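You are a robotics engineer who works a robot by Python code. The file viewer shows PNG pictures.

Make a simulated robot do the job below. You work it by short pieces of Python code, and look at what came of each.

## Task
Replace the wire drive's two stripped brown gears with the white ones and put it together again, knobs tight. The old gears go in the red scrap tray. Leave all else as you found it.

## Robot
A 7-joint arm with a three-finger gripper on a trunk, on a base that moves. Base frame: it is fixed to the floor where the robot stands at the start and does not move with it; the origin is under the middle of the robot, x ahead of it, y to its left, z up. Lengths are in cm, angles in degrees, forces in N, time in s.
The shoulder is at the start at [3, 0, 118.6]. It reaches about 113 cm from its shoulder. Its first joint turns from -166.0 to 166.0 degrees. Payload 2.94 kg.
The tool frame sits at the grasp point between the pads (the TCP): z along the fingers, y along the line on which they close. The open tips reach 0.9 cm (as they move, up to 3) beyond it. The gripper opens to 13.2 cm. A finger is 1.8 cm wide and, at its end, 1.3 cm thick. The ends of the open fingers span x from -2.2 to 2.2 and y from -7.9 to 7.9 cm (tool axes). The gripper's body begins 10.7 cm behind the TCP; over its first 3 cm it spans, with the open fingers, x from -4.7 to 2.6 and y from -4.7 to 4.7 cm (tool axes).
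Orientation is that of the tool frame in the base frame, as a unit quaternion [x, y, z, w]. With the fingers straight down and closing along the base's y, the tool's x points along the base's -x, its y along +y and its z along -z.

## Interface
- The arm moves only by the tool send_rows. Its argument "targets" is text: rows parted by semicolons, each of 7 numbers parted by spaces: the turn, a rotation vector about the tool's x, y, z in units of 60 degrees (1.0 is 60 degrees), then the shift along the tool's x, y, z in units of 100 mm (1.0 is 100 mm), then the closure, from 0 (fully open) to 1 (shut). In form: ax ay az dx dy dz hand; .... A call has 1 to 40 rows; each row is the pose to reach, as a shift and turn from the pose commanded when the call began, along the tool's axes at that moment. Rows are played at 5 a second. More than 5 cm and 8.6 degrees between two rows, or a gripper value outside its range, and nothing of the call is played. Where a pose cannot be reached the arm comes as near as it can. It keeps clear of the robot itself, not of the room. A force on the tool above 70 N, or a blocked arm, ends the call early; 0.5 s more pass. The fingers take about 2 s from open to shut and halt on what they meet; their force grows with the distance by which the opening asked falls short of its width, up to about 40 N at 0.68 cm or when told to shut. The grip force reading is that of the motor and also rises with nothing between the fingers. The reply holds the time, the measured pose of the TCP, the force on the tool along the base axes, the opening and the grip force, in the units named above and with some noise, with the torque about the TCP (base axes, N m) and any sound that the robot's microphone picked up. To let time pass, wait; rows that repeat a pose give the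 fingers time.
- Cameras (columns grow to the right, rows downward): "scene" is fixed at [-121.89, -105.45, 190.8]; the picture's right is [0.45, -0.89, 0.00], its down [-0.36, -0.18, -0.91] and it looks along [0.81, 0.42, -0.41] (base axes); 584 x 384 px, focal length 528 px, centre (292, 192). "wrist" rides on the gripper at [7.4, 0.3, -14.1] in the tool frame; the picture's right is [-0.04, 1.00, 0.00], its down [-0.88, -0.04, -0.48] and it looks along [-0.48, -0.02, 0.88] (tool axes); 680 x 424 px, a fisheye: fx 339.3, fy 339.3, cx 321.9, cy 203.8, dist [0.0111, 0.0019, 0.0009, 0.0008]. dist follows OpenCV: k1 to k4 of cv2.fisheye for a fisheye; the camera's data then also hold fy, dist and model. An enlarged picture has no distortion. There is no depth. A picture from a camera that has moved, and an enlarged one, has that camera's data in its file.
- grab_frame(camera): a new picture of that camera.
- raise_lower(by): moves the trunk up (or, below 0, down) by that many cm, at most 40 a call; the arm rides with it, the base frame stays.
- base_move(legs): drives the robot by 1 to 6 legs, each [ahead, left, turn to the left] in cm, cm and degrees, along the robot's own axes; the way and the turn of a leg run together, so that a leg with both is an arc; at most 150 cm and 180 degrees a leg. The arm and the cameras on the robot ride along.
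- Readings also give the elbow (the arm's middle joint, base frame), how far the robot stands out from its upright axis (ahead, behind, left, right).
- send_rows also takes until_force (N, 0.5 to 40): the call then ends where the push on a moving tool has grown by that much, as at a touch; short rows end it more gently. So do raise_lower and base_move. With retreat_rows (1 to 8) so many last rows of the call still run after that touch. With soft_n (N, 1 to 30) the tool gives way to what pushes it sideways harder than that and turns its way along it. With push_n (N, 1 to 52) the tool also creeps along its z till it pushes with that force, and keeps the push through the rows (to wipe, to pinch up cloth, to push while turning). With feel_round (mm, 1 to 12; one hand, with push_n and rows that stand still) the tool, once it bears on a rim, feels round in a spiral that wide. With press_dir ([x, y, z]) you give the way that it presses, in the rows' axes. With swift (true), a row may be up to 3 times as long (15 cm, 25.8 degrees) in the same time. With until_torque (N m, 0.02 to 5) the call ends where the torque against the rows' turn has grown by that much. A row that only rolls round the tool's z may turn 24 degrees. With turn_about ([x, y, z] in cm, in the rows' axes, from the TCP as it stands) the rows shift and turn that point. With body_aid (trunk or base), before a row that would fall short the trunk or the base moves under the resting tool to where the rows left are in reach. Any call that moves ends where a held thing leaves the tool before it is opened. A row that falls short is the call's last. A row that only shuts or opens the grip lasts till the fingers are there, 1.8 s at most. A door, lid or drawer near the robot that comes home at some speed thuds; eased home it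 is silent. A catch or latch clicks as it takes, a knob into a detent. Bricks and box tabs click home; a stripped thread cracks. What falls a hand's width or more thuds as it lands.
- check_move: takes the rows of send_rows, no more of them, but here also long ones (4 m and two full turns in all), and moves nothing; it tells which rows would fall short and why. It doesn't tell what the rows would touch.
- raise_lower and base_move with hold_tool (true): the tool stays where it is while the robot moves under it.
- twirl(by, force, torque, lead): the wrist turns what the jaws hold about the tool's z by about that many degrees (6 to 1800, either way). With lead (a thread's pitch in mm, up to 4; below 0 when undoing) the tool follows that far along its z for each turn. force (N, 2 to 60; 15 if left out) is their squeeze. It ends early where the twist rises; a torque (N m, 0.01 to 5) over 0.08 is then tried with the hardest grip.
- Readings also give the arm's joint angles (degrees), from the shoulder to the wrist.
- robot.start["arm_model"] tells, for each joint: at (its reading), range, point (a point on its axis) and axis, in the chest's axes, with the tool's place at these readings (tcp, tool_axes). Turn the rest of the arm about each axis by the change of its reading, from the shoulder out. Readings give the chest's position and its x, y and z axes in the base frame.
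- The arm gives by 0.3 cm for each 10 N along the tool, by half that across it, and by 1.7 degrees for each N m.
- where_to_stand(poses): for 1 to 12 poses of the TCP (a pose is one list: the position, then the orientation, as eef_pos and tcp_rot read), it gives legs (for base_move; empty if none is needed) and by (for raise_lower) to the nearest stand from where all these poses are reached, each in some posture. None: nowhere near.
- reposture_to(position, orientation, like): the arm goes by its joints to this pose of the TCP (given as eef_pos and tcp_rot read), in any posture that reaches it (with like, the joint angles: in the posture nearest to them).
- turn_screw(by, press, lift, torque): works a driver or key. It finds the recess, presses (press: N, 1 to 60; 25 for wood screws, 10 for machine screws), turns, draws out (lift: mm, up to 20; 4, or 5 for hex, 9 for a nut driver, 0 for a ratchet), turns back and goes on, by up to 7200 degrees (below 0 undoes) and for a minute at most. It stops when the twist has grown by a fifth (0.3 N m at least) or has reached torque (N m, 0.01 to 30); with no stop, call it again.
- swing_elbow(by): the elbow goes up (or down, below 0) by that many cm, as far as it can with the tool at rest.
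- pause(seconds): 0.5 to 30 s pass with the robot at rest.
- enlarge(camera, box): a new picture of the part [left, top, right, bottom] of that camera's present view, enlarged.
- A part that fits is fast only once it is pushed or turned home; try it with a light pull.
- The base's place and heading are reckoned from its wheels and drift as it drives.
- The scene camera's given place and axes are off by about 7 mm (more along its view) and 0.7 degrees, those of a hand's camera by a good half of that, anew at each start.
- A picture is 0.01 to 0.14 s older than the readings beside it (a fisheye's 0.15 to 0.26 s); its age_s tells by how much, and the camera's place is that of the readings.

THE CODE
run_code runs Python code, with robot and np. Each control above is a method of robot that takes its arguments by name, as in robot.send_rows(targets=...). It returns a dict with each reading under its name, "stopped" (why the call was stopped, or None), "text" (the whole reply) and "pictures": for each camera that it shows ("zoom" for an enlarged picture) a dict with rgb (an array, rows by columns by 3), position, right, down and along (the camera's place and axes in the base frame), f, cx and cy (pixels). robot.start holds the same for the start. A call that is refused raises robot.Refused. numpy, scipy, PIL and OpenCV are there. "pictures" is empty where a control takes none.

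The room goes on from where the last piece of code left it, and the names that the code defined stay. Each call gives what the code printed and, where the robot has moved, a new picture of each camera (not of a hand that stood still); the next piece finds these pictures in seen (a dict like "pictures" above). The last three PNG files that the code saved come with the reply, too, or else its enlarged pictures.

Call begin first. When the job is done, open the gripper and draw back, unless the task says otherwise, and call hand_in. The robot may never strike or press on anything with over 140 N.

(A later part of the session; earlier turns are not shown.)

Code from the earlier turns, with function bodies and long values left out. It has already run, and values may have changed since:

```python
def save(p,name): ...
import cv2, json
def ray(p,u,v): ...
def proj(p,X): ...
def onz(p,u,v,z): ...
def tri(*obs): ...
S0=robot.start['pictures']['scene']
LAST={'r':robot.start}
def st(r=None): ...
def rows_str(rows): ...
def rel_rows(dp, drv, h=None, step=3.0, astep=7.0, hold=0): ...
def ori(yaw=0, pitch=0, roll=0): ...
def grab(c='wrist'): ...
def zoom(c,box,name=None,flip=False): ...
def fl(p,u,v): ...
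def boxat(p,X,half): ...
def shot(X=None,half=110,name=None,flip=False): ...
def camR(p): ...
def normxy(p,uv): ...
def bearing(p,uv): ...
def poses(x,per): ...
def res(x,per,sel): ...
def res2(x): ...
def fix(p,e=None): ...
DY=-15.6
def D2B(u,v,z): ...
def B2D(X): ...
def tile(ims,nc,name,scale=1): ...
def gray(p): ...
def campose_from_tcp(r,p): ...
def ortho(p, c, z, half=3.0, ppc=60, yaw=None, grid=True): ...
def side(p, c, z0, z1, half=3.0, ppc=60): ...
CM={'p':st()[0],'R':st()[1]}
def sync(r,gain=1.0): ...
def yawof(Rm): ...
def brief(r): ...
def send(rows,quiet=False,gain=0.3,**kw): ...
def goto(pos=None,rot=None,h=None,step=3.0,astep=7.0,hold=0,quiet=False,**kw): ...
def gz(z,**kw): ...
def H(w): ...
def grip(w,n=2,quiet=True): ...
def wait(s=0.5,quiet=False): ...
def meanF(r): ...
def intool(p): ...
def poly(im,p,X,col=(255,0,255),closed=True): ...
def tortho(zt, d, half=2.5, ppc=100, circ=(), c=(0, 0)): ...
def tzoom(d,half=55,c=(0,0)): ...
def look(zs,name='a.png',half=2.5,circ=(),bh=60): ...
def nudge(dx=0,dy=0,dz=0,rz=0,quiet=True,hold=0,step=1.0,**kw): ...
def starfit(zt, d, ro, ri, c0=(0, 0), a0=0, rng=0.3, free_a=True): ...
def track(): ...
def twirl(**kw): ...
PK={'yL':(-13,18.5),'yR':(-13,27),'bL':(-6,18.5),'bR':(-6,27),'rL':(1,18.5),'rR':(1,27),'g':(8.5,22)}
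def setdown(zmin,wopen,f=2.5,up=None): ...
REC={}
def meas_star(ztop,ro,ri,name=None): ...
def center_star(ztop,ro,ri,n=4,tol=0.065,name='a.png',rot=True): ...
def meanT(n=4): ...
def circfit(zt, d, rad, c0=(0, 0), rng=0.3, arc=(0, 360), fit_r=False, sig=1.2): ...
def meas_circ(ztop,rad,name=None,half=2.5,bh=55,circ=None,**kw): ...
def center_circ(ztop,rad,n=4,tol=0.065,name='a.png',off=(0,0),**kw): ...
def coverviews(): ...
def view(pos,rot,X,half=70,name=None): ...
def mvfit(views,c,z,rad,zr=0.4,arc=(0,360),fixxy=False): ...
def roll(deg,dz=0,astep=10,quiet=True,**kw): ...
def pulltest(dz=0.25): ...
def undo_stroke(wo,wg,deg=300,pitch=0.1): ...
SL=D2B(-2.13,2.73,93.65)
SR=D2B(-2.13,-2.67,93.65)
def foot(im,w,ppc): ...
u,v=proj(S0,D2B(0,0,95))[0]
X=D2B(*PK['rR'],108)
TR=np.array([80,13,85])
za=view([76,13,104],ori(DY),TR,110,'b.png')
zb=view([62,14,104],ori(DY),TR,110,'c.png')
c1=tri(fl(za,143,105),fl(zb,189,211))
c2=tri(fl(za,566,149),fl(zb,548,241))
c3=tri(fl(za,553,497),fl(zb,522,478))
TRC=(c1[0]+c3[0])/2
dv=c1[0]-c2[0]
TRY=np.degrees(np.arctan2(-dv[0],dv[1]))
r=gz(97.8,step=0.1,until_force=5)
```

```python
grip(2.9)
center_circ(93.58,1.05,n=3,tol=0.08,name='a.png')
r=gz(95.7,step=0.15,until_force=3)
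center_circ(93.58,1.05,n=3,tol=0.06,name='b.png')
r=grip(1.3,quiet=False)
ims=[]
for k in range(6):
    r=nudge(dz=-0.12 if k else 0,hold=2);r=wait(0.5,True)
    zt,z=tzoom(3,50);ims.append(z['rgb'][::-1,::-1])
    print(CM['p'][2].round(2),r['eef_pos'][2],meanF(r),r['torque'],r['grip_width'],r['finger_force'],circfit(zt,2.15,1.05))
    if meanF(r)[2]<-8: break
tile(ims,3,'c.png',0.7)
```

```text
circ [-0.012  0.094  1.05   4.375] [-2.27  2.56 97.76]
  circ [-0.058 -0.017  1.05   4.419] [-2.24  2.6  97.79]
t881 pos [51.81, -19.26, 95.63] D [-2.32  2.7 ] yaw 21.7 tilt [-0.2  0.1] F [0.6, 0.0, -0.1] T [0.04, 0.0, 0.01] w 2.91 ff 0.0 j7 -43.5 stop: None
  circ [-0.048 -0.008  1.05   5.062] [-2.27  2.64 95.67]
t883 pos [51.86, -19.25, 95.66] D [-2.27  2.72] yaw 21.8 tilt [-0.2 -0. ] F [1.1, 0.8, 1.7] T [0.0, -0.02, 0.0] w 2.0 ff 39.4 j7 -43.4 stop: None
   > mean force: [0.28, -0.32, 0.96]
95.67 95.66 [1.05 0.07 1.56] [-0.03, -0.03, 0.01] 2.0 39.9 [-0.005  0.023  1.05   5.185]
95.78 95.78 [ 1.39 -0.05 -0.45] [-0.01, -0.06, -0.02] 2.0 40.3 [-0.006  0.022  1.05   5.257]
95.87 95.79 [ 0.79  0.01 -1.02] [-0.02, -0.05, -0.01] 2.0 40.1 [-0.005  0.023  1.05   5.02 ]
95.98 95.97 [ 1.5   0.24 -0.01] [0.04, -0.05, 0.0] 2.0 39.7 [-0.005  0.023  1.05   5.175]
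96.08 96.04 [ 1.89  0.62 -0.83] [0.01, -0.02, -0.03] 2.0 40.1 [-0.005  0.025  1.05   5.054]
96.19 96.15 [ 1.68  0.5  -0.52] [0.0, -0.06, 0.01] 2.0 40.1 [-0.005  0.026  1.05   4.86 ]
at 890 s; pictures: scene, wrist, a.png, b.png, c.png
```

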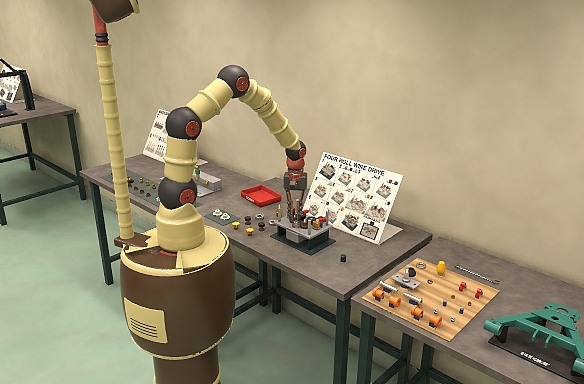

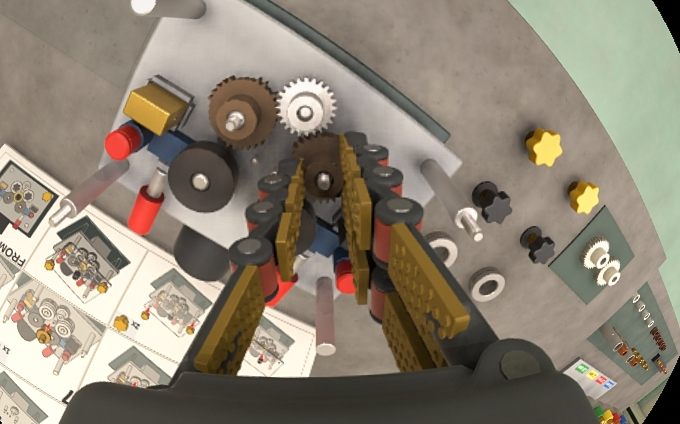

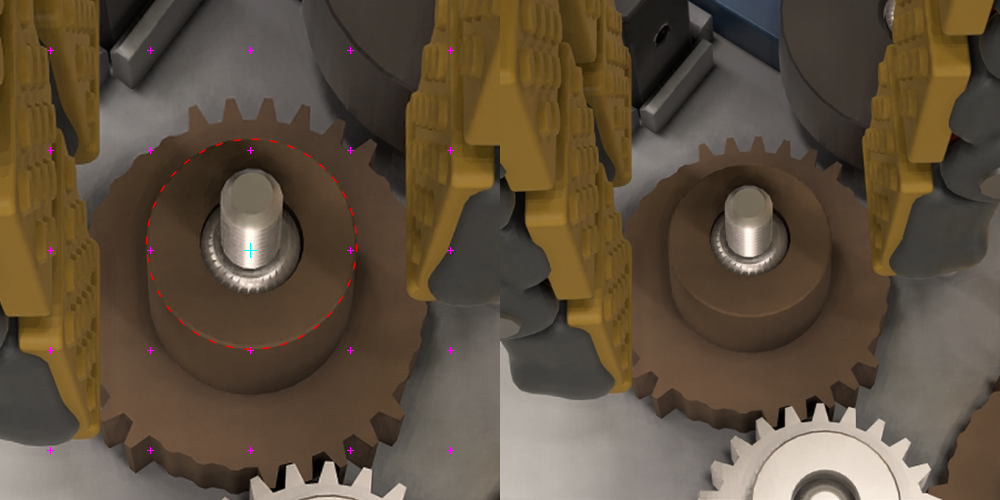

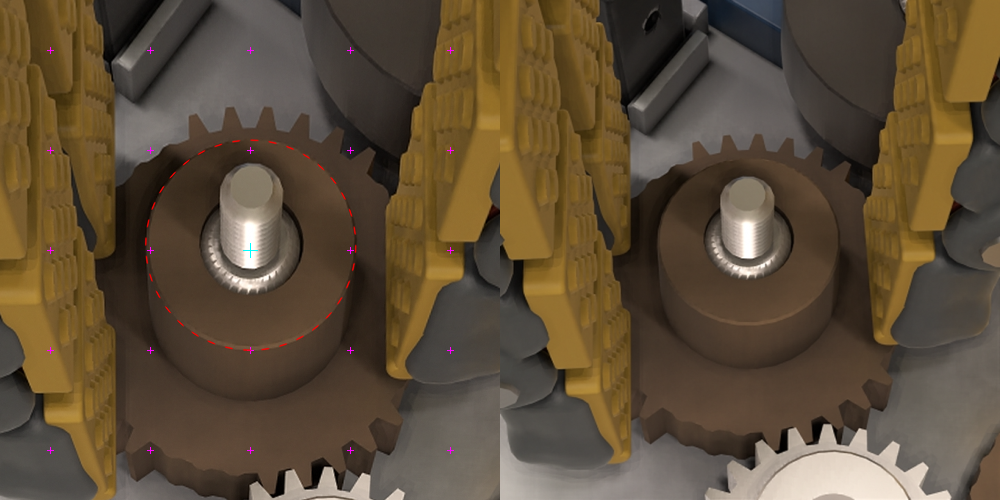

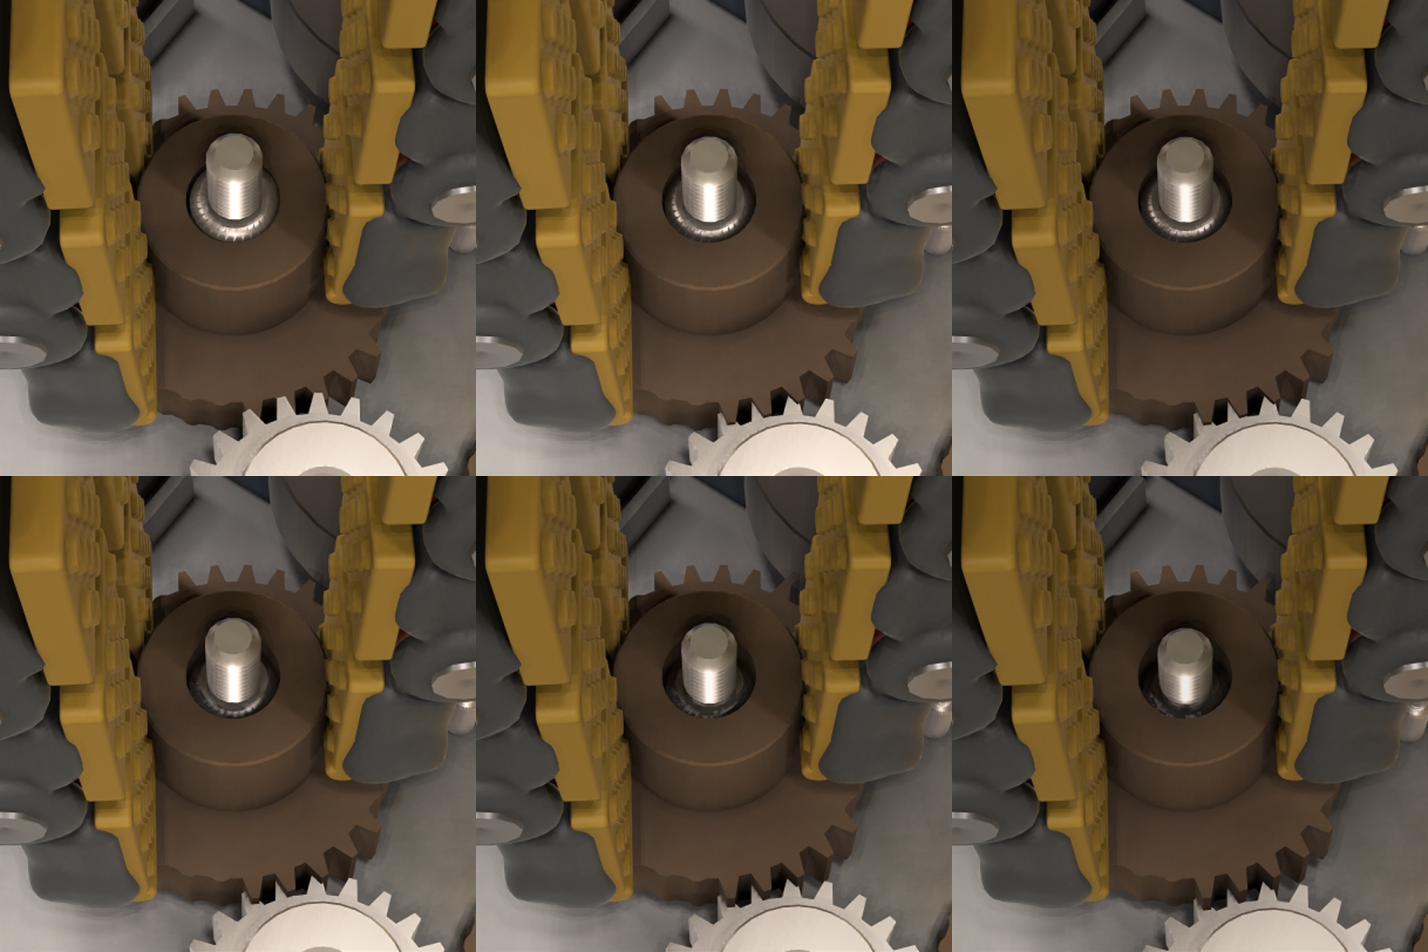

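```python
ims=[]
for k in range(12):
    r=nudge(dz=-0.2,hold=1);r=wait(0.5,True)
    zt,z=tzoom(3,60);ims.append(z['rgb'][::-1,::-1])
    print(CM['p'][2].round(2),r['eef_pos'][2],meanF(r),r['torque'],r['grip_width'],r['finger_force'],circfit(zt,2.15,1.05))
    if meanF(r)[2]<-5 or r['finger_force']<10: break
tile(ims,4,'c.png',0.55)
```

```text
96.39 96.35 [ 2.27 -1.53 -0.7 ] [-0.03, -0.06, -0.03] 2.0 40.5 [-0.008  0.022  1.05   4.699]
96.59 96.63 [ 1.93 -1.97 -1.2 ] [-0.04, -0.09, 0.0] 2.0 40.6 [-0.007  0.022  1.05   4.94 ]
96.79 96.87 [ 2.37 -1.56 -1.19] [-0.05, -0.07, 0.01] 2.0 40.0 [-0.008  0.021  1.05   4.856]
96.99 96.94 [ 2.85 -1.99 -1.06] [-0.11, -0.05, 0.01] 2.0 40.4 [-0.008  0.021  1.05   4.923]
97.21 97.26 [-0.14 -0.56  0.44] [-0.02, 0.04, -0.01] 2.0 39.9 [-0.008  0.022  1.05   4.81 ]
97.42 97.44 [ 0.06  0.15 -0.12] [0.01, 0.02, -0.03] 2.0 40.1 [-0.007  0.021  1.05   5.029]
97.62 97.6 [-0.65 -0.57 -0.16] [0.0, -0.01, -0.01] 2.0 40.2 [-0.008  0.022  1.05   4.648]
97.84 97.89 [ 0.11 -0.26  0.29] [-0.02, -0.01, 0.01] 2.0 39.7 [-0.008  0.021  1.05   4.801]
98.0 97.9 [ 0.16 -0.31 -0.04] [0.0, 0.01, 0.03] 2.0 39.6 [-0.008  0.021  1.05   4.935]
98.24 98.32 [ 0.36  0.46 -0.6 ] [0.02, -0.03, -0.01] 2.0 40.4 [-0.009  0.02   1.05   4.929]
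98.46 98.44 [ 0.07 -0.1  -0.16] [0.03, -0.02, 0.0] 2.0 40.0 [-0.01   0.02   1.05   5.026]
98.7 98.76 [-0.03 -0.12 -0.25] [0.0, -0.03, -0.01] 2.0 39.8 [-0.009  0.02   1.05   4.8  ]
at 903 s; pictures: scene, wrist, c.png
```

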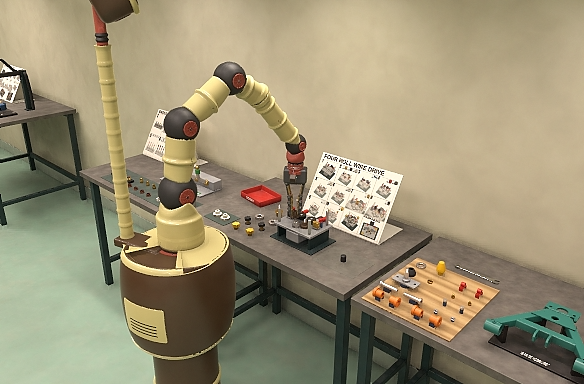

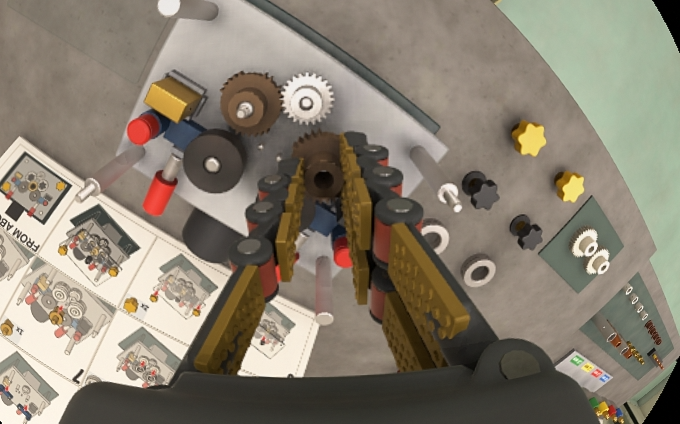

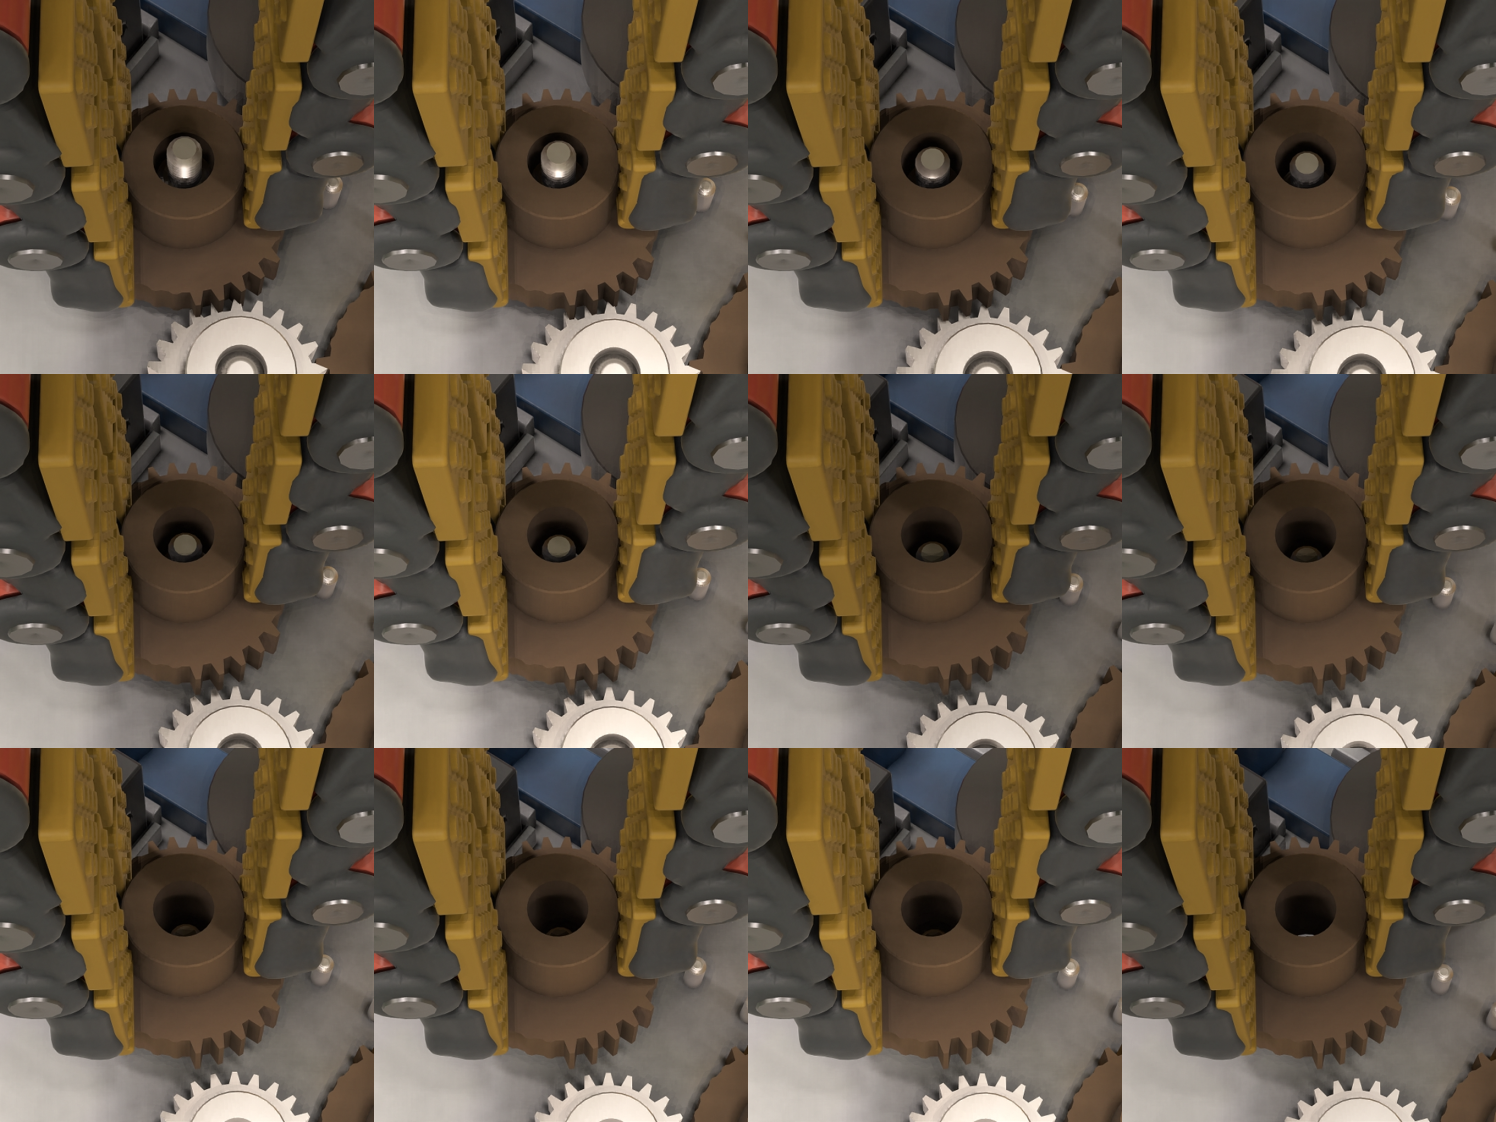

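```python
r=gz(101,step=0.3,until_force=4)
gz(108,quiet=True)
def TRP(a,b,z):
    t=np.radians(TRY);return np.array([TRC[0]+a*np.cos(t)-b*np.sin(t),TRC[1]+a*np.sin(t)+b*np.cos(t),z])
goto(TRP(0,3.3,108),ori(TRY),quiet=True)
r=gz(90.2,until_force=4,step=1.0)
REC['oldL']=setdown(87.8,3.2,f=2.5)
r=gz(98,quiet=True)
```

```text
t904 pos [51.81, -19.33, 101.12] D [-2.3   2.63] yaw 21.8 tilt [-0.2  0.1] F [0.5, 0.1, 0.3] T [0.0, 0.04, -0.01] w 2.0 ff 39.6 j7 -43.4 stop: None
t918 pos [82.29, 16.45, 90.28] D [17.43 45.29] yaw -25.0 tilt [ 0.4 -0.4] F [-0.6, 0.0, -0.5] T [0.01, -0.04, -0.01] w 2.0 ff 40.6 j7 36.9 stop: None
t922 pos [82.38, 16.56, 88.67] D [17.49 45.42] yaw -25.0 tilt [ 0.4 -0.4] F [0.0, -0.1, 0.7] T [0.03, 0.03, -0.01] w 2.0 ff 39.7 j7 36.8 stop: stopped in row 20: the force on the tool changed by as much as was asked; the commanded pose now lies on the row's line, as far along as the tool got
   > stopped in row 20: the force on the tool changed by as much as was asked; the commanded pose now lies on the row's line, as far along as the tool got
t923 pos [82.37, 16.56, 88.67] D [17.48 45.41] yaw -25.0 tilt [ 0.4 -0.4] F [0.3, -0.1, 1.3] T [0.0, 0.02, 0.01] w 2.0 ff 40.1 j7 36.8 stop: None
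   > mean force: [0.22, 0.29, 0.98]
t924 pos [82.34, 16.58, 88.65] D [17.45 45.43] yaw -25.4 tilt [ 0.1 -0.4] F [0.5, 0.1, -0.3] T [-0.01, 0.02, 0.0] w 3.2 ff 0.0 j7 37.4 stop: None
   > mean force: [0.1, -0.02, 0.22]
at 925 s; pictures: scene, wrist
```

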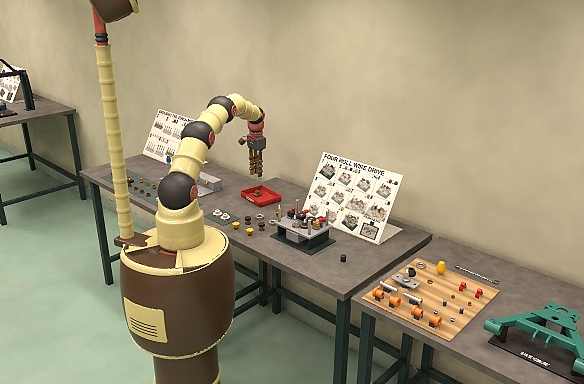

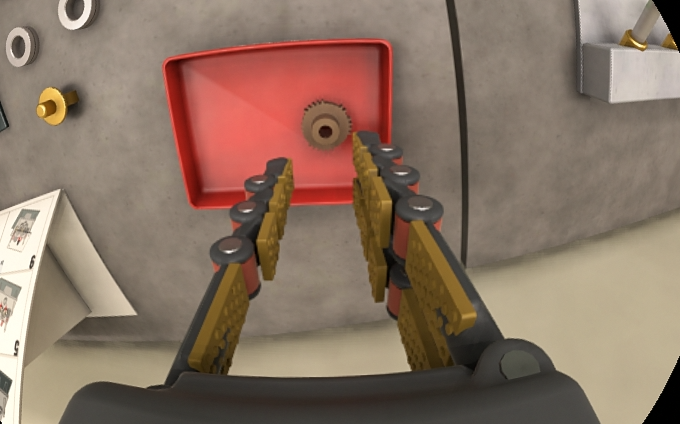

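```python
gz(108,quiet=True)
goto([SR[0],SR[1],108],ori(DY+70),h=H(2.9),quiet=True)
goto([SR[0],SR[1],103],ori(DY+142.5),quiet=True)
gz(98.0,quiet=True)
center_circ(93.58,1.05,n=4,tol=0.07)
r=gz(95.7,step=0.15,until_force=3)
assert not r['stopped']
center_circ(93.58,1.05,n=4,tol=0.06,name='b.png')
r=grip(1.3,quiet=False)
P_GR=(CM['p'].copy(),CM['R'])
ims=[]
for k in range(16):
    r=nudge(dz=-0.2 if k else 0,hold=1);r=wait(0.5,True)
    zt,z=tzoom(3,60)
    if k%2==0: ims.append(z['rgb'][::-1,::-1])
    print(CM['p'][2].round(2),r['eef_pos'][2],meanF(r),r['torque'],r['grip_width'],r['finger_force'],circfit(zt,2.15,1.05))
    if meanF(r)[2]<-5 or r['finger_force']<10: break
tile(ims,4,'c.png',0.55)
```

```text
circ [ 0.069 -0.133  1.05   4.308] [-2.22 -2.75 97.95]
  circ [-0.067  0.081  1.05   4.166] [-2.1  -2.68 97.87]
  circ [0.016 0.045 1.05  4.245] [-2.18 -2.68 97.89]
t941 pos [50.51, -24.47, 95.78] D [-2.17 -2.67] yaw 127.0 tilt [-0.1  0.4] F [-0.1, 1.6, -0.9] T [-0.01, 0.01, 0.0] w 2.88 ff 0.1 j7 -155.1 stop: None
  circ [-0.044  0.001  1.05   4.151] [-2.18 -2.68 95.74]
t943 pos [50.53, -24.52, 95.74] D [-2.14 -2.72] yaw 127.0 tilt [-0.1  0.4] F [2.2, -1.9, 0.2] T [-0.03, -0.07, 0.03] w 2.11 ff 38.0 j7 -155.1 stop: None
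   > mean force: [0.42, -0.32, -0.24]
95.74 95.74 [ 1.93 -1.82  0.07] [-0.02, -0.07, 0.01] 2.11 38.1 [-0.136 -0.018  1.05   4.09 ]
95.94 95.93 [ 0.29 -0.28 -0.03] [0.0, -0.02, 0.01] 2.11 39.2 [-0.137 -0.018  1.05   4.102]
96.12 96.08 [-0.36 -2.11 -0.25] [-0.07, 0.02, 0.03] 2.11 38.3 [-0.136 -0.018  1.05   4.009]
96.26 96.13 [ 1.43 -2.4  -0.62] [-0.09, -0.02, 0.02] 2.11 38.9 [-0.152  0.008  1.05   4.133]
96.46 96.45 [ 1.75 -2.38 -0.84] [-0.05, -0.09, 0.0] 2.11 38.7 [-0.157  0.008  1.05   3.902]
96.66 96.7 [ 1.1  -2.7  -0.87] [-0.1, 0.01, 0.0] 2.11 38.4 [-0.156  0.007  1.05   3.778]
96.86 96.8 [ 0.24 -3.61 -1.36] [-0.09, -0.02, 0.02] 2.11 39.0 [-0.183  0.005  1.05   3.79 ]
97.06 96.98 [-0.26 -3.39 -0.69] [-0.12, 0.01, 0.01] 2.11 38.5 [-0.183  0.005  1.05   3.686]
97.26 97.38 [ 1.1  -2.18 -0.82] [-0.08, -0.07, 0.0] 2.11 38.3 [-0.183  0.005  1.05   3.731]
97.46 97.46 [-0.2  -2.79 -1.18] [-0.13, -0.02, 0.01] 2.11 38.7 [-0.182  0.005  1.05   3.72 ]
97.66 97.66 [-0.24 -3.34 -1.54] [-0.11, -0.01, -0.01] 2.11 38.5 [-0.183  0.004  1.05   3.637]
97.86 97.93 [-0.03 -3.13 -0.98] [-0.17, 0.01, 0.01] 2.11 38.1 [-0.185  0.004  1.05   3.688]
98.08 98.11 [-0.3   0.1  -0.43] [0.0, -0.01, 0.01] 2.11 38.4 [-0.185  0.005  1.05   3.702]
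98.31 98.36 [-0.24  0.03 -0.14] [-0.02, 0.0, 0.03] 2.11 37.5 [-0.186  0.004  1.05   3.629]
98.47 98.42 [-0.16 -0.23 -0.28] [-0.03, -0.02, 0.01] 2.11 38.7 [-0.311  0.081  1.05   3.785]
98.66 98.61 [-0.42  0.19 -0.25] [-0.01, 0.02, -0.01] 2.11 38.4 [-0.271  0.126  1.05   3.74 ]
at 960 s; pictures: scene, wrist, a.png, b.png, c.png
```

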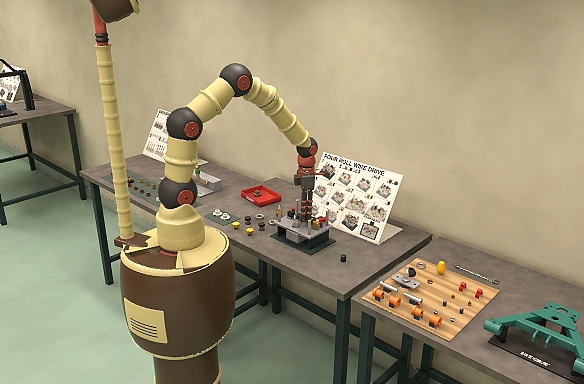

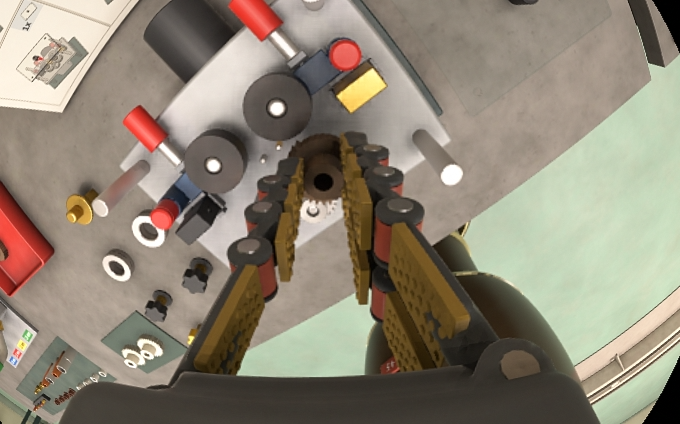

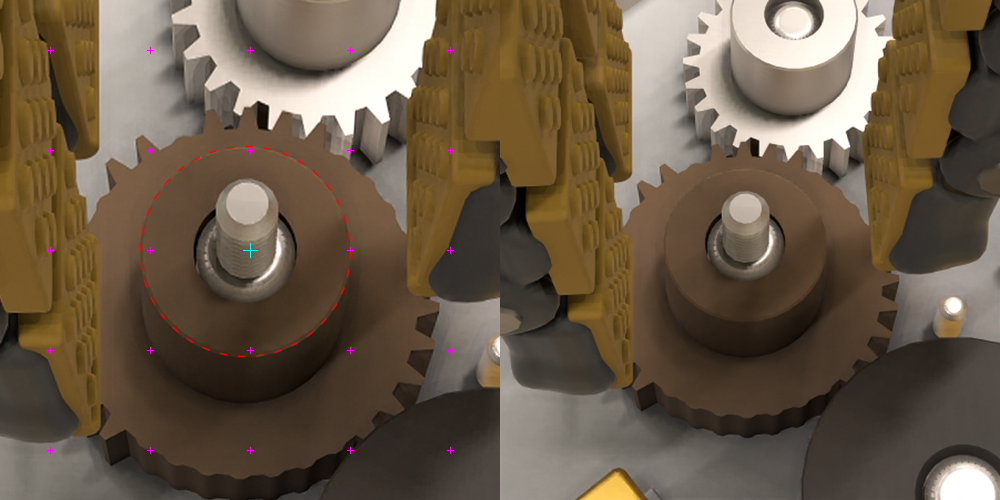

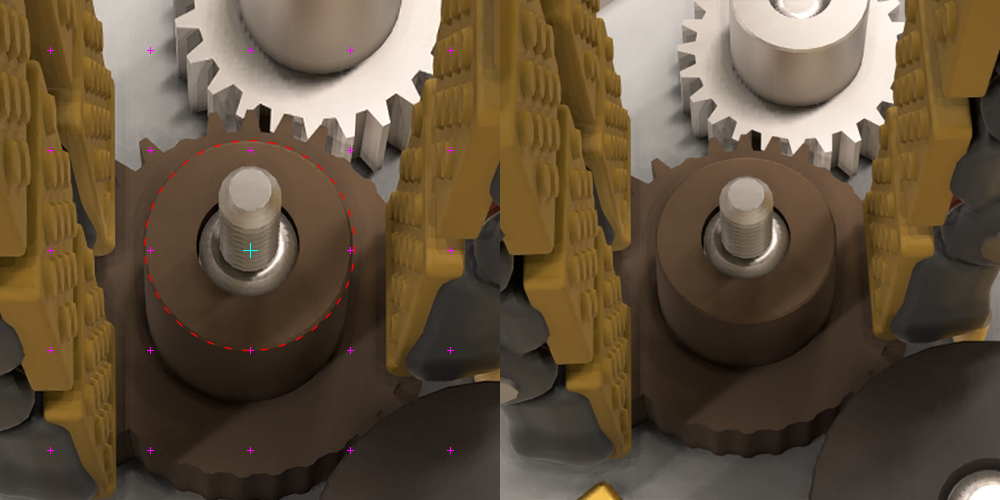

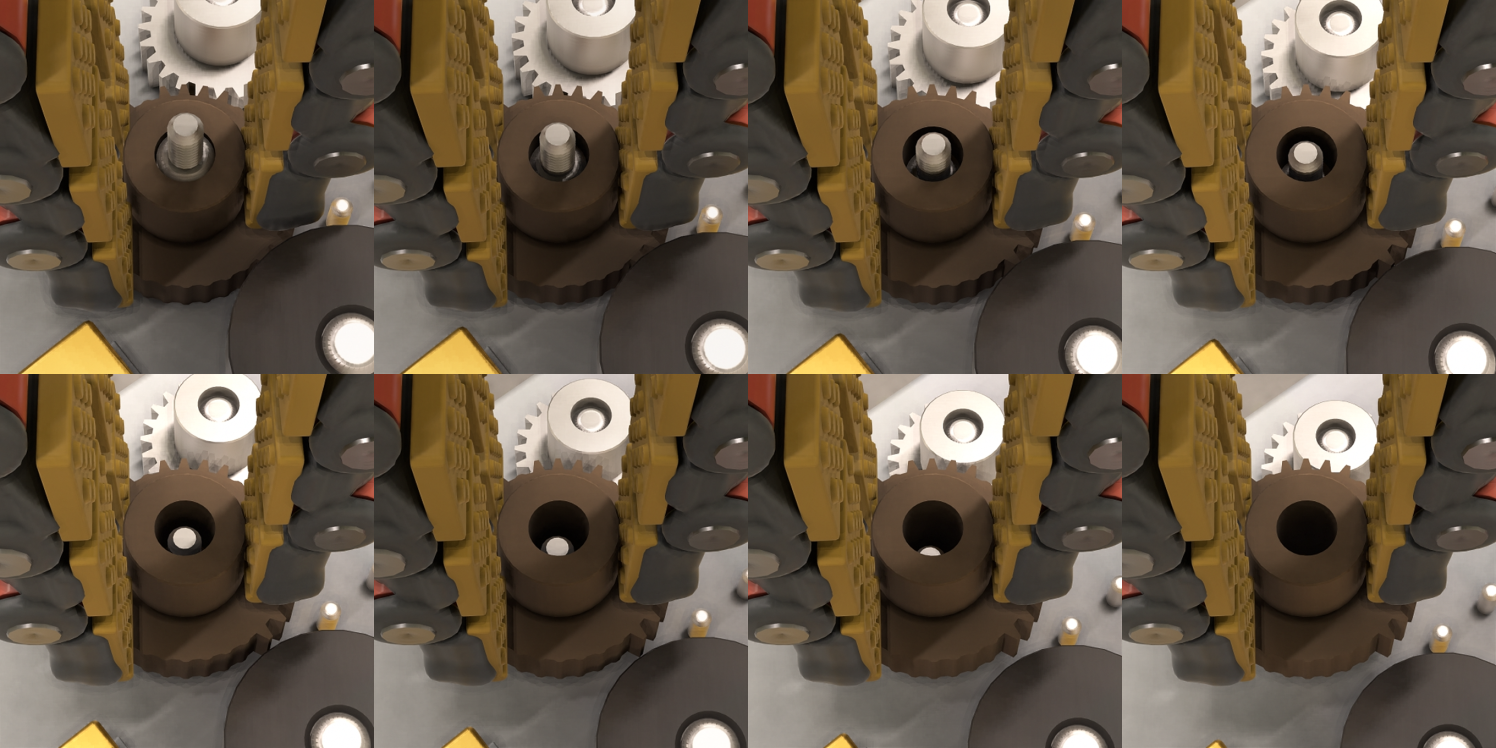

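```python
r=gz(101,step=0.3,until_force=4)
assert not r['stopped']
gz(108,quiet=True)
goto(D2B(-2,10,108),ori(DY+60),quiet=True)
goto(TRP(0,-3.3,108),ori(TRY),quiet=True)
r=gz(90.2,until_force=4,step=1.0)
REC['oldR']=setdown(87.8,3.2,f=2.5)
r=gz(98,quiet=True)
```

```text
t962 pos [50.55, -24.49, 100.93] D [-2.13 -2.68] yaw 127.0 tilt [-0.2  0.5] F [0.1, -0.3, 0.0] T [-0.01, 0.01, -0.02] w 2.11 ff 38.5 j7 -154.9 stop: None
t978 pos [79.45, 10.44, 90.36] D [16.31 38.73] yaw -25.2 tilt [ 0.1 -0.5] F [0.3, -0.6, -0.2] T [-0.01, 0.01, 0.0] w 2.11 ff 38.1 j7 33.3 stop: None
t982 pos [79.66, 10.55, 88.61] D [16.49 38.9 ] yaw -25.2 tilt [ 0.1 -0.5] F [0.4, 0.3, -0.7] T [-0.02, -0.01, 0.02] w 2.11 ff 38.4 j7 33.3 stop: stopped in row 19: the force on the tool changed by as much as was asked; the commanded pose now lies on the row's line, as far along as the tool got
   > stopped in row 19: the force on the tool changed by as much as was asked; the commanded pose now lies on the row's line, as far along as the tool got
t983 pos [79.65, 10.54, 88.61] D [16.48 38.88] yaw -25.2 tilt [ 0.1 -0.5] F [0.8, 0.7, 0.7] T [-0.02, 0.02, -0.01] w 2.11 ff 38.4 j7 33.3 stop: None
   > mean force: [0.09, -0.21, 0.47]
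t984 pos [79.69, 10.59, 88.61] D [16.51 38.94] yaw -25.2 tilt [ 0.1 -0.5] F [-0.5, 0.0, -0.1] T [-0.01, 0.02, 0.01] w 3.18 ff 0.1 j7 33.4 stop: None
   > mean force: [0.15, -0.07, 0.17]
at 985 s; pictures: scene, wrist
```

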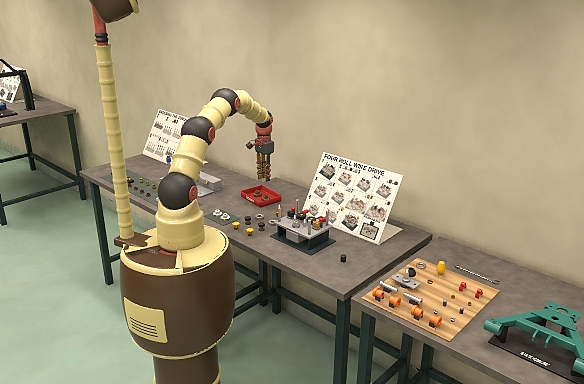

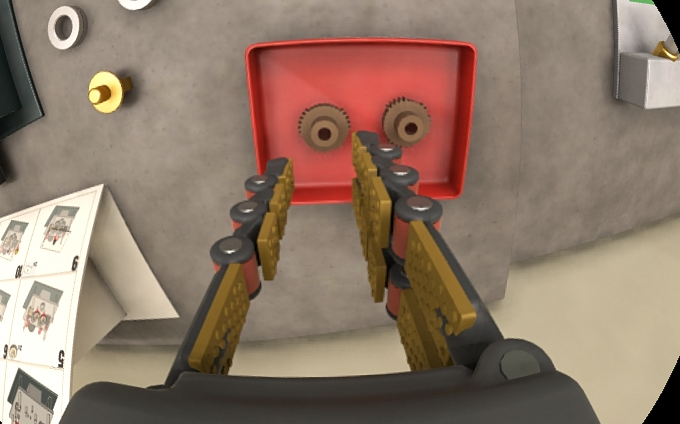

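```python
gz(108,quiet=True);grip(10)
V=[]
Xc=D2B(-1,0,92.5)
view(D2B(-8,0,102),ori(DY,35),Xc,65,'a.png')
view(D2B(3.5,0,103),ori(DY),Xc,70,'b.png')
view(D2B(-1,8,104),ori(DY-90,25),Xc,65)
VB=list(V);V=[]
goto(D2B(-1,12,108),ori(DY),quiet=True)
WG=np.array([54.5,18.8,86]);
view([60,17.5,99],ori(DY),WG,80,'c.png')
view([52,19.5,97],ori(DY),WG,80)
VW=list(V)
```

```text
at 1008 s; pictures: scene, wrist, a.png, b.png, c.png
```

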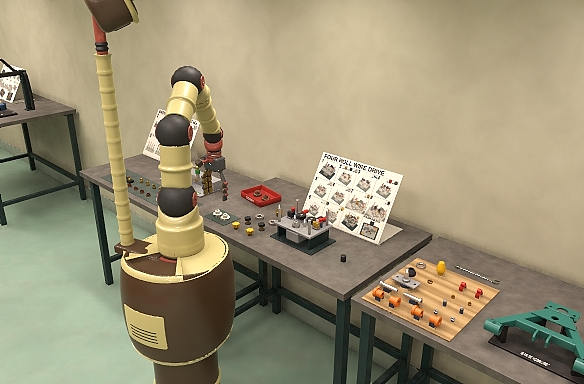

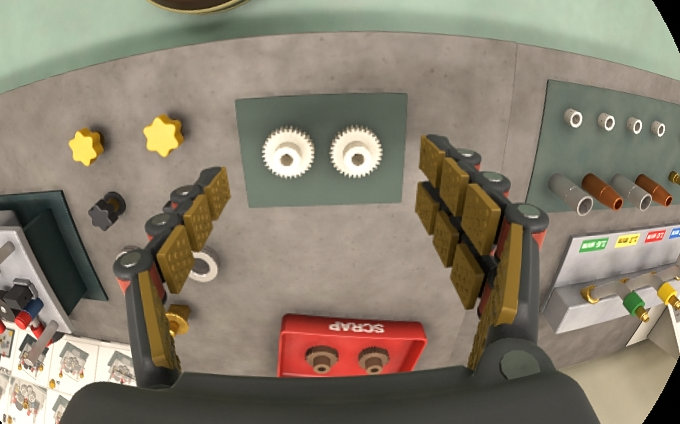

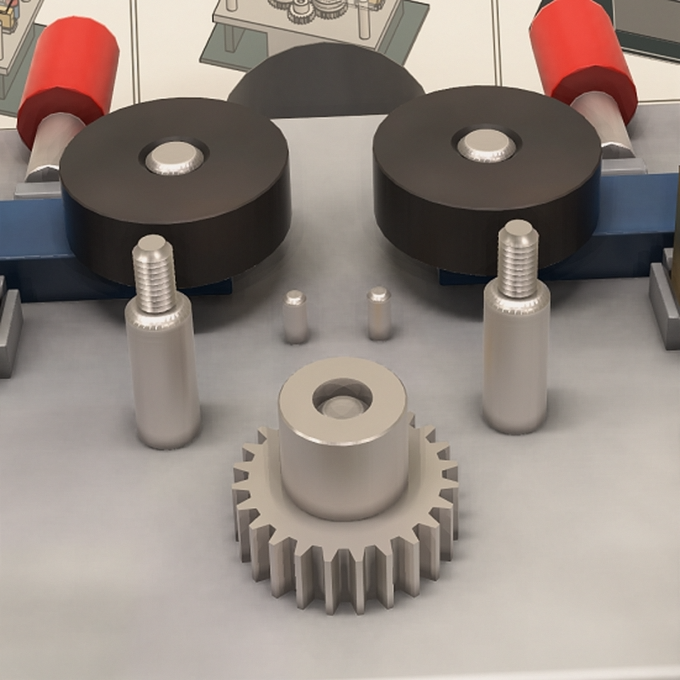

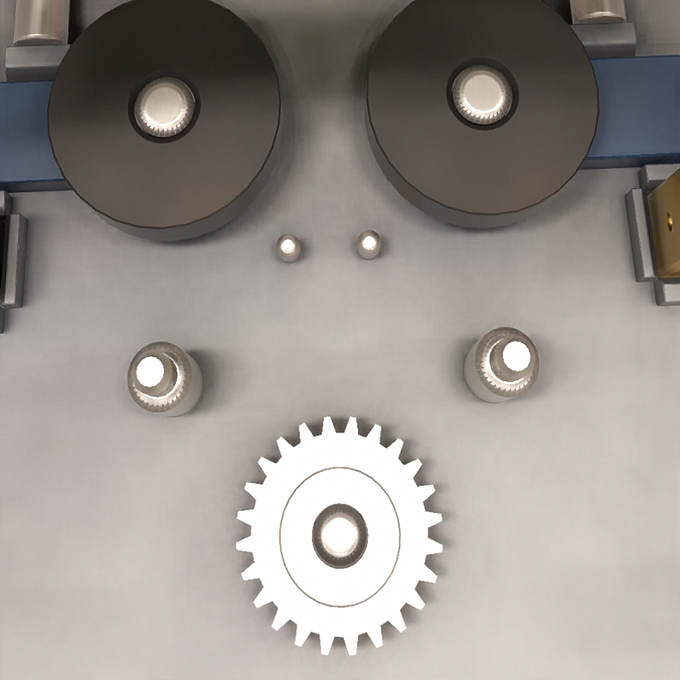

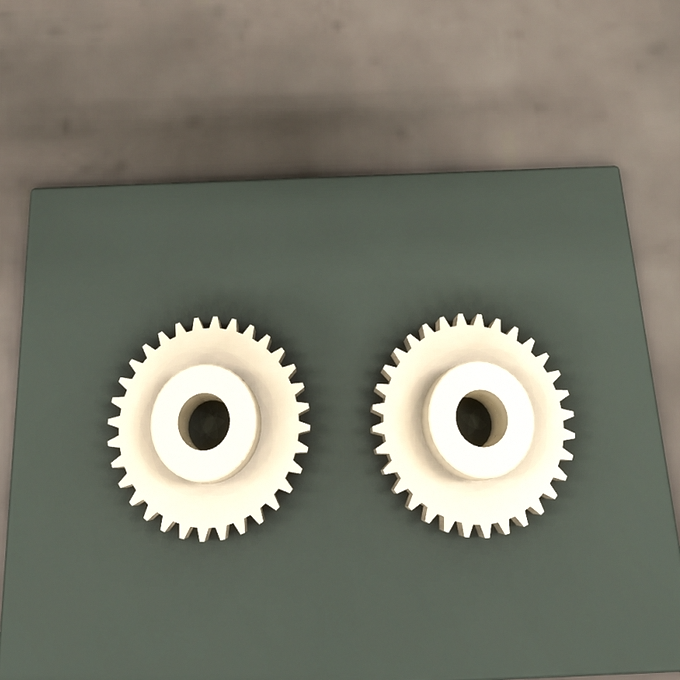

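```python
for nm,a,b in [('studL',(152,242),(150,371)),('studR',(518,226),(516,355)),('pinL',(295,294),(288,245)),('pinR',(379,291),(369,241)),('rollL',(174,153),(164,103)),('rollR',(487,139),(482,90))]:
    X,e=tri(fl(VB[0],*a),fl(VB[1],*b));print(nm,B2D(X).round(2),e)
for nm,c,z,rad in [('studL',(-2.1,2.73),94.6,0.2),('studR',(-2.1,-2.67),94.6,0.2),('pinhub',(-4.3,0),93.7,0.88),('rollL',(2.05,2.7),93.7,1.95),('rollR',(2.05,-2.7),93.7,1.95)]:
    print(nm,mvfit(VB,D2B(*c,0),z,rad,zr=0.24))
WGs=[]
for u,v in ((203,421),(481,418)):
    X=onz(*fl(VW[0],u,v),86.45);f=mvfit(VW,X,86.45,1.05);print(X,f);WGs.append(D2B(*f[0]))
print(WGs)
def teeth(p,c,z,rad,n=None,arc=(0,360),world=True):
    # phase (deg) of tooth centres, on a circle of radius rad; angles counter-clockwise in the given frame's x-y
    t=np.arange(arc[0],arc[1],0.25);g=np.asarray(p['rgb']).astype(np.float32).mean(2)
    uv=proj(p,np.c_[c[0]+rad*np.cos(np.radians(t)),c[1]+rad*np.sin(np.radians(t)),np.full_like(t,z)]).astype(np.float32)
    s_=cv2.remap(g,uv[None,:,0],uv[None,:,1],cv2.INTER_LINEAR)[0];s_=s_-s_.mean()
    if n is None: n=max(range(15,50),key=lambda k:abs((s_*np.exp(1j*k*np.radians(t))).sum()))
    a=(s_*np.exp(1j*n*np.radians(t))).mean()
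    return n,round(np.degrees(np.angle(a))/n,2),round(abs(a),1)
for X in WGs: print(teeth(VW[0],X,X[2]-1.4,2.0))
print(teeth(VB[1],D2B(-4.33,0.05,0),92.2,1.5))
tile([ortho(VB[1],D2B(-4.33,0.05,0),92.2,2.5,100),side(VB[0],D2B(-2.1,2.73,0),90.3,95.3,2.5,100),side(VB[0],D2B(-0.1,0.65,0),90.3,95.3,2.5,100)],3,'a.png')
```

```text
studL [-2.1   2.7  94.93] [0.01, 0.01]
studR [-2.12 -2.64 94.97] [0.02, 0.02]
pinL [-0.09  0.71 92.34] [0.02, 0.02]
pinR [-0.08 -0.67 92.32] [0.02, 0.02]
rollL [ 2.04  2.7  93.78] [0.01, 0.01]
rollR [ 2.02 -2.66 93.84] [0.03, 0.03]
studL (array([-2.11,  2.71, 94.96]), np.float64(0.19), np.float64(10.4))
studR (array([-2.1 , -2.67, 94.57]), np.float64(0.2), np.float64(7.8))
pinhub (array([-4.33,  0.03, 93.82]), np.float64(0.87), np.float64(6.5))
rollL (array([ 1.99,  2.7 , 93.76]), np.float64(1.95), np.float64(6.7))
rollR (array([ 1.99, -2.66, 93.75]), np.float64(1.95), np.float64(5.9))
[55.11498167 21.34336181 86.45      ] (array([-10.06,  42.72,  86.33]), np.float64(1.04), np.float64(6.5))
[53.48201978 16.10383331 86.45      ] (array([-10.22,  37.21,  86.29]), np.float64(1.05), np.float64(6.3))
[array([55.11883931, 21.37163825, 86.33      ]), array([53.48298509, 16.10763968, 86.29      ])]
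(32, np.float64(3.12), np.float64(55.6))
(32, np.float64(-2.75), np.float64(55.5))
(24, np.float64(3.95), np.float64(38.0))
at 1008 s; pictures: a.png
```

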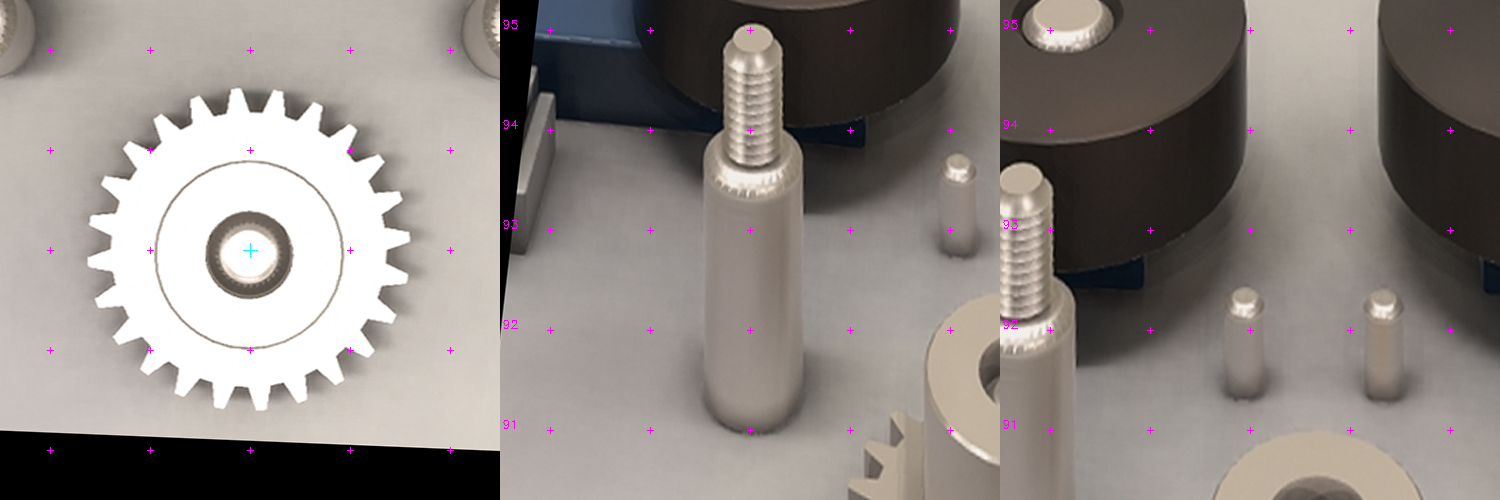

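```python
A=WGs[1];B=WGs[0]
goto([A[0],A[1],91],ori(DY),h=H(3.0),quiet=True)
center_circ(86.3,1.05,n=3,tol=0.1)
r=gz(88.35,step=0.15,until_force=3)
center_circ(86.3,1.05,n=5,tol=0.05)
r=grip(2.4);r=grip(1.45,quiet=False)
print(meas_circ(86.3,1.05,'a.png'))
r=gz(90.5,step=0.2);r=wait()
def gear_in_hand(name='b.png',d0=2.05):
    zt,z=tzoom(3.0,62)
    h=circfit(zt,d0,1.05,fit_r=True);b=circfit(zt,d0,0.5,c0=h[:2],rng=0.09,fit_r=True)
    ph1=teeth(zt,h[:2],d0+1.4,2.0,32,arc=(-22.5,22.5));ph2=teeth(zt,h[:2],d0+1.4,2.0,32,arc=(157.5,202.5))
    print('hub',h,'bore',b,'phase near',ph1,'far',ph2)
    tile([tortho(zt,d0,2.5,100,(1.05,0.5),c=h[:2]),tortho(zt,d0+1.4,2.5,100,(2.12,1.05),c=h[:2]),tortho(zt,d0+2.4,2.5,100,(2.12,),c=h[:2])],3,name)
    return h,b,ph1,ph2,zt
gi=gear_in_hand()
```

```text
circ [ 0.112 -0.134  1.05   6.051] [-10.18  37.27  90.97]
  circ [ 0.046 -0.109  1.05   5.916] [-10.25  37.23  90.98]
  circ [-0.048  0.055  1.05   5.444] [-10.28  37.16  90.93]
t1016 pos [53.17, 16.01, 88.3] D [-10.5   37.03] yaw -15.5 tilt [-0.2  0.1] F [-0.1, 0.0, 0.0] T [-0.01, -0.03, 0.03] w 2.99 ff 0.0 j7 32.8 stop: None
  circ [-0.18   0.158  1.05   7.324] [-10.37  37.11  88.33]
  circ [0.024 0.083 1.05  7.489] [-10.27  37.19  88.36]
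  circ [-0.108 -0.016  1.05   7.889] [-10.34  37.2   88.37]
  circ [0.027 0.037 1.05  7.641] [-10.33  37.18  88.33]
t1024 pos [53.24, 16.11, 88.33] D [-10.45  37.15] yaw -15.5 tilt [-0.1  0.1] F [-0.5, 0.7, -0.6] T [0.02, 0.0, -0.03] w 2.04 ff 24.2 j7 33.0 stop: None
   > mean force: [0.07, -0.1, -0.11]
[-0.017  0.018  1.05   6.549]
t1027 pos [53.44, 16.16, 90.56] D [-10.28  37.25] yaw -15.5 tilt [-0.1  0.1] F [0.5, 0.2, -1.0] T [0.01, 0.0, 0.01] w 2.04 ff 23.8 j7 33.1 stop: None
t1027 pos [53.45, 16.16, 90.53] D [-10.27  37.25] yaw -15.5 tilt [-0.1  0.1] F [0.2, -0.3, 0.5] T [-0.03, -0.04, 0.01] w 2.04 ff 23.0 j7 33.1 stop: None
   > mean force: [-0.05, 0.03, -0.13]
hub [-0.054  0.028  1.038  7.123] bore [-0.046  0.031  0.521  8.147] phase near (32, np.float64(0.15), np.float64(23.9)) far (32, np.float64(0.17), np.float64(18.7))
at 1027 s; pictures: scene, wrist, a.png, b.png
```

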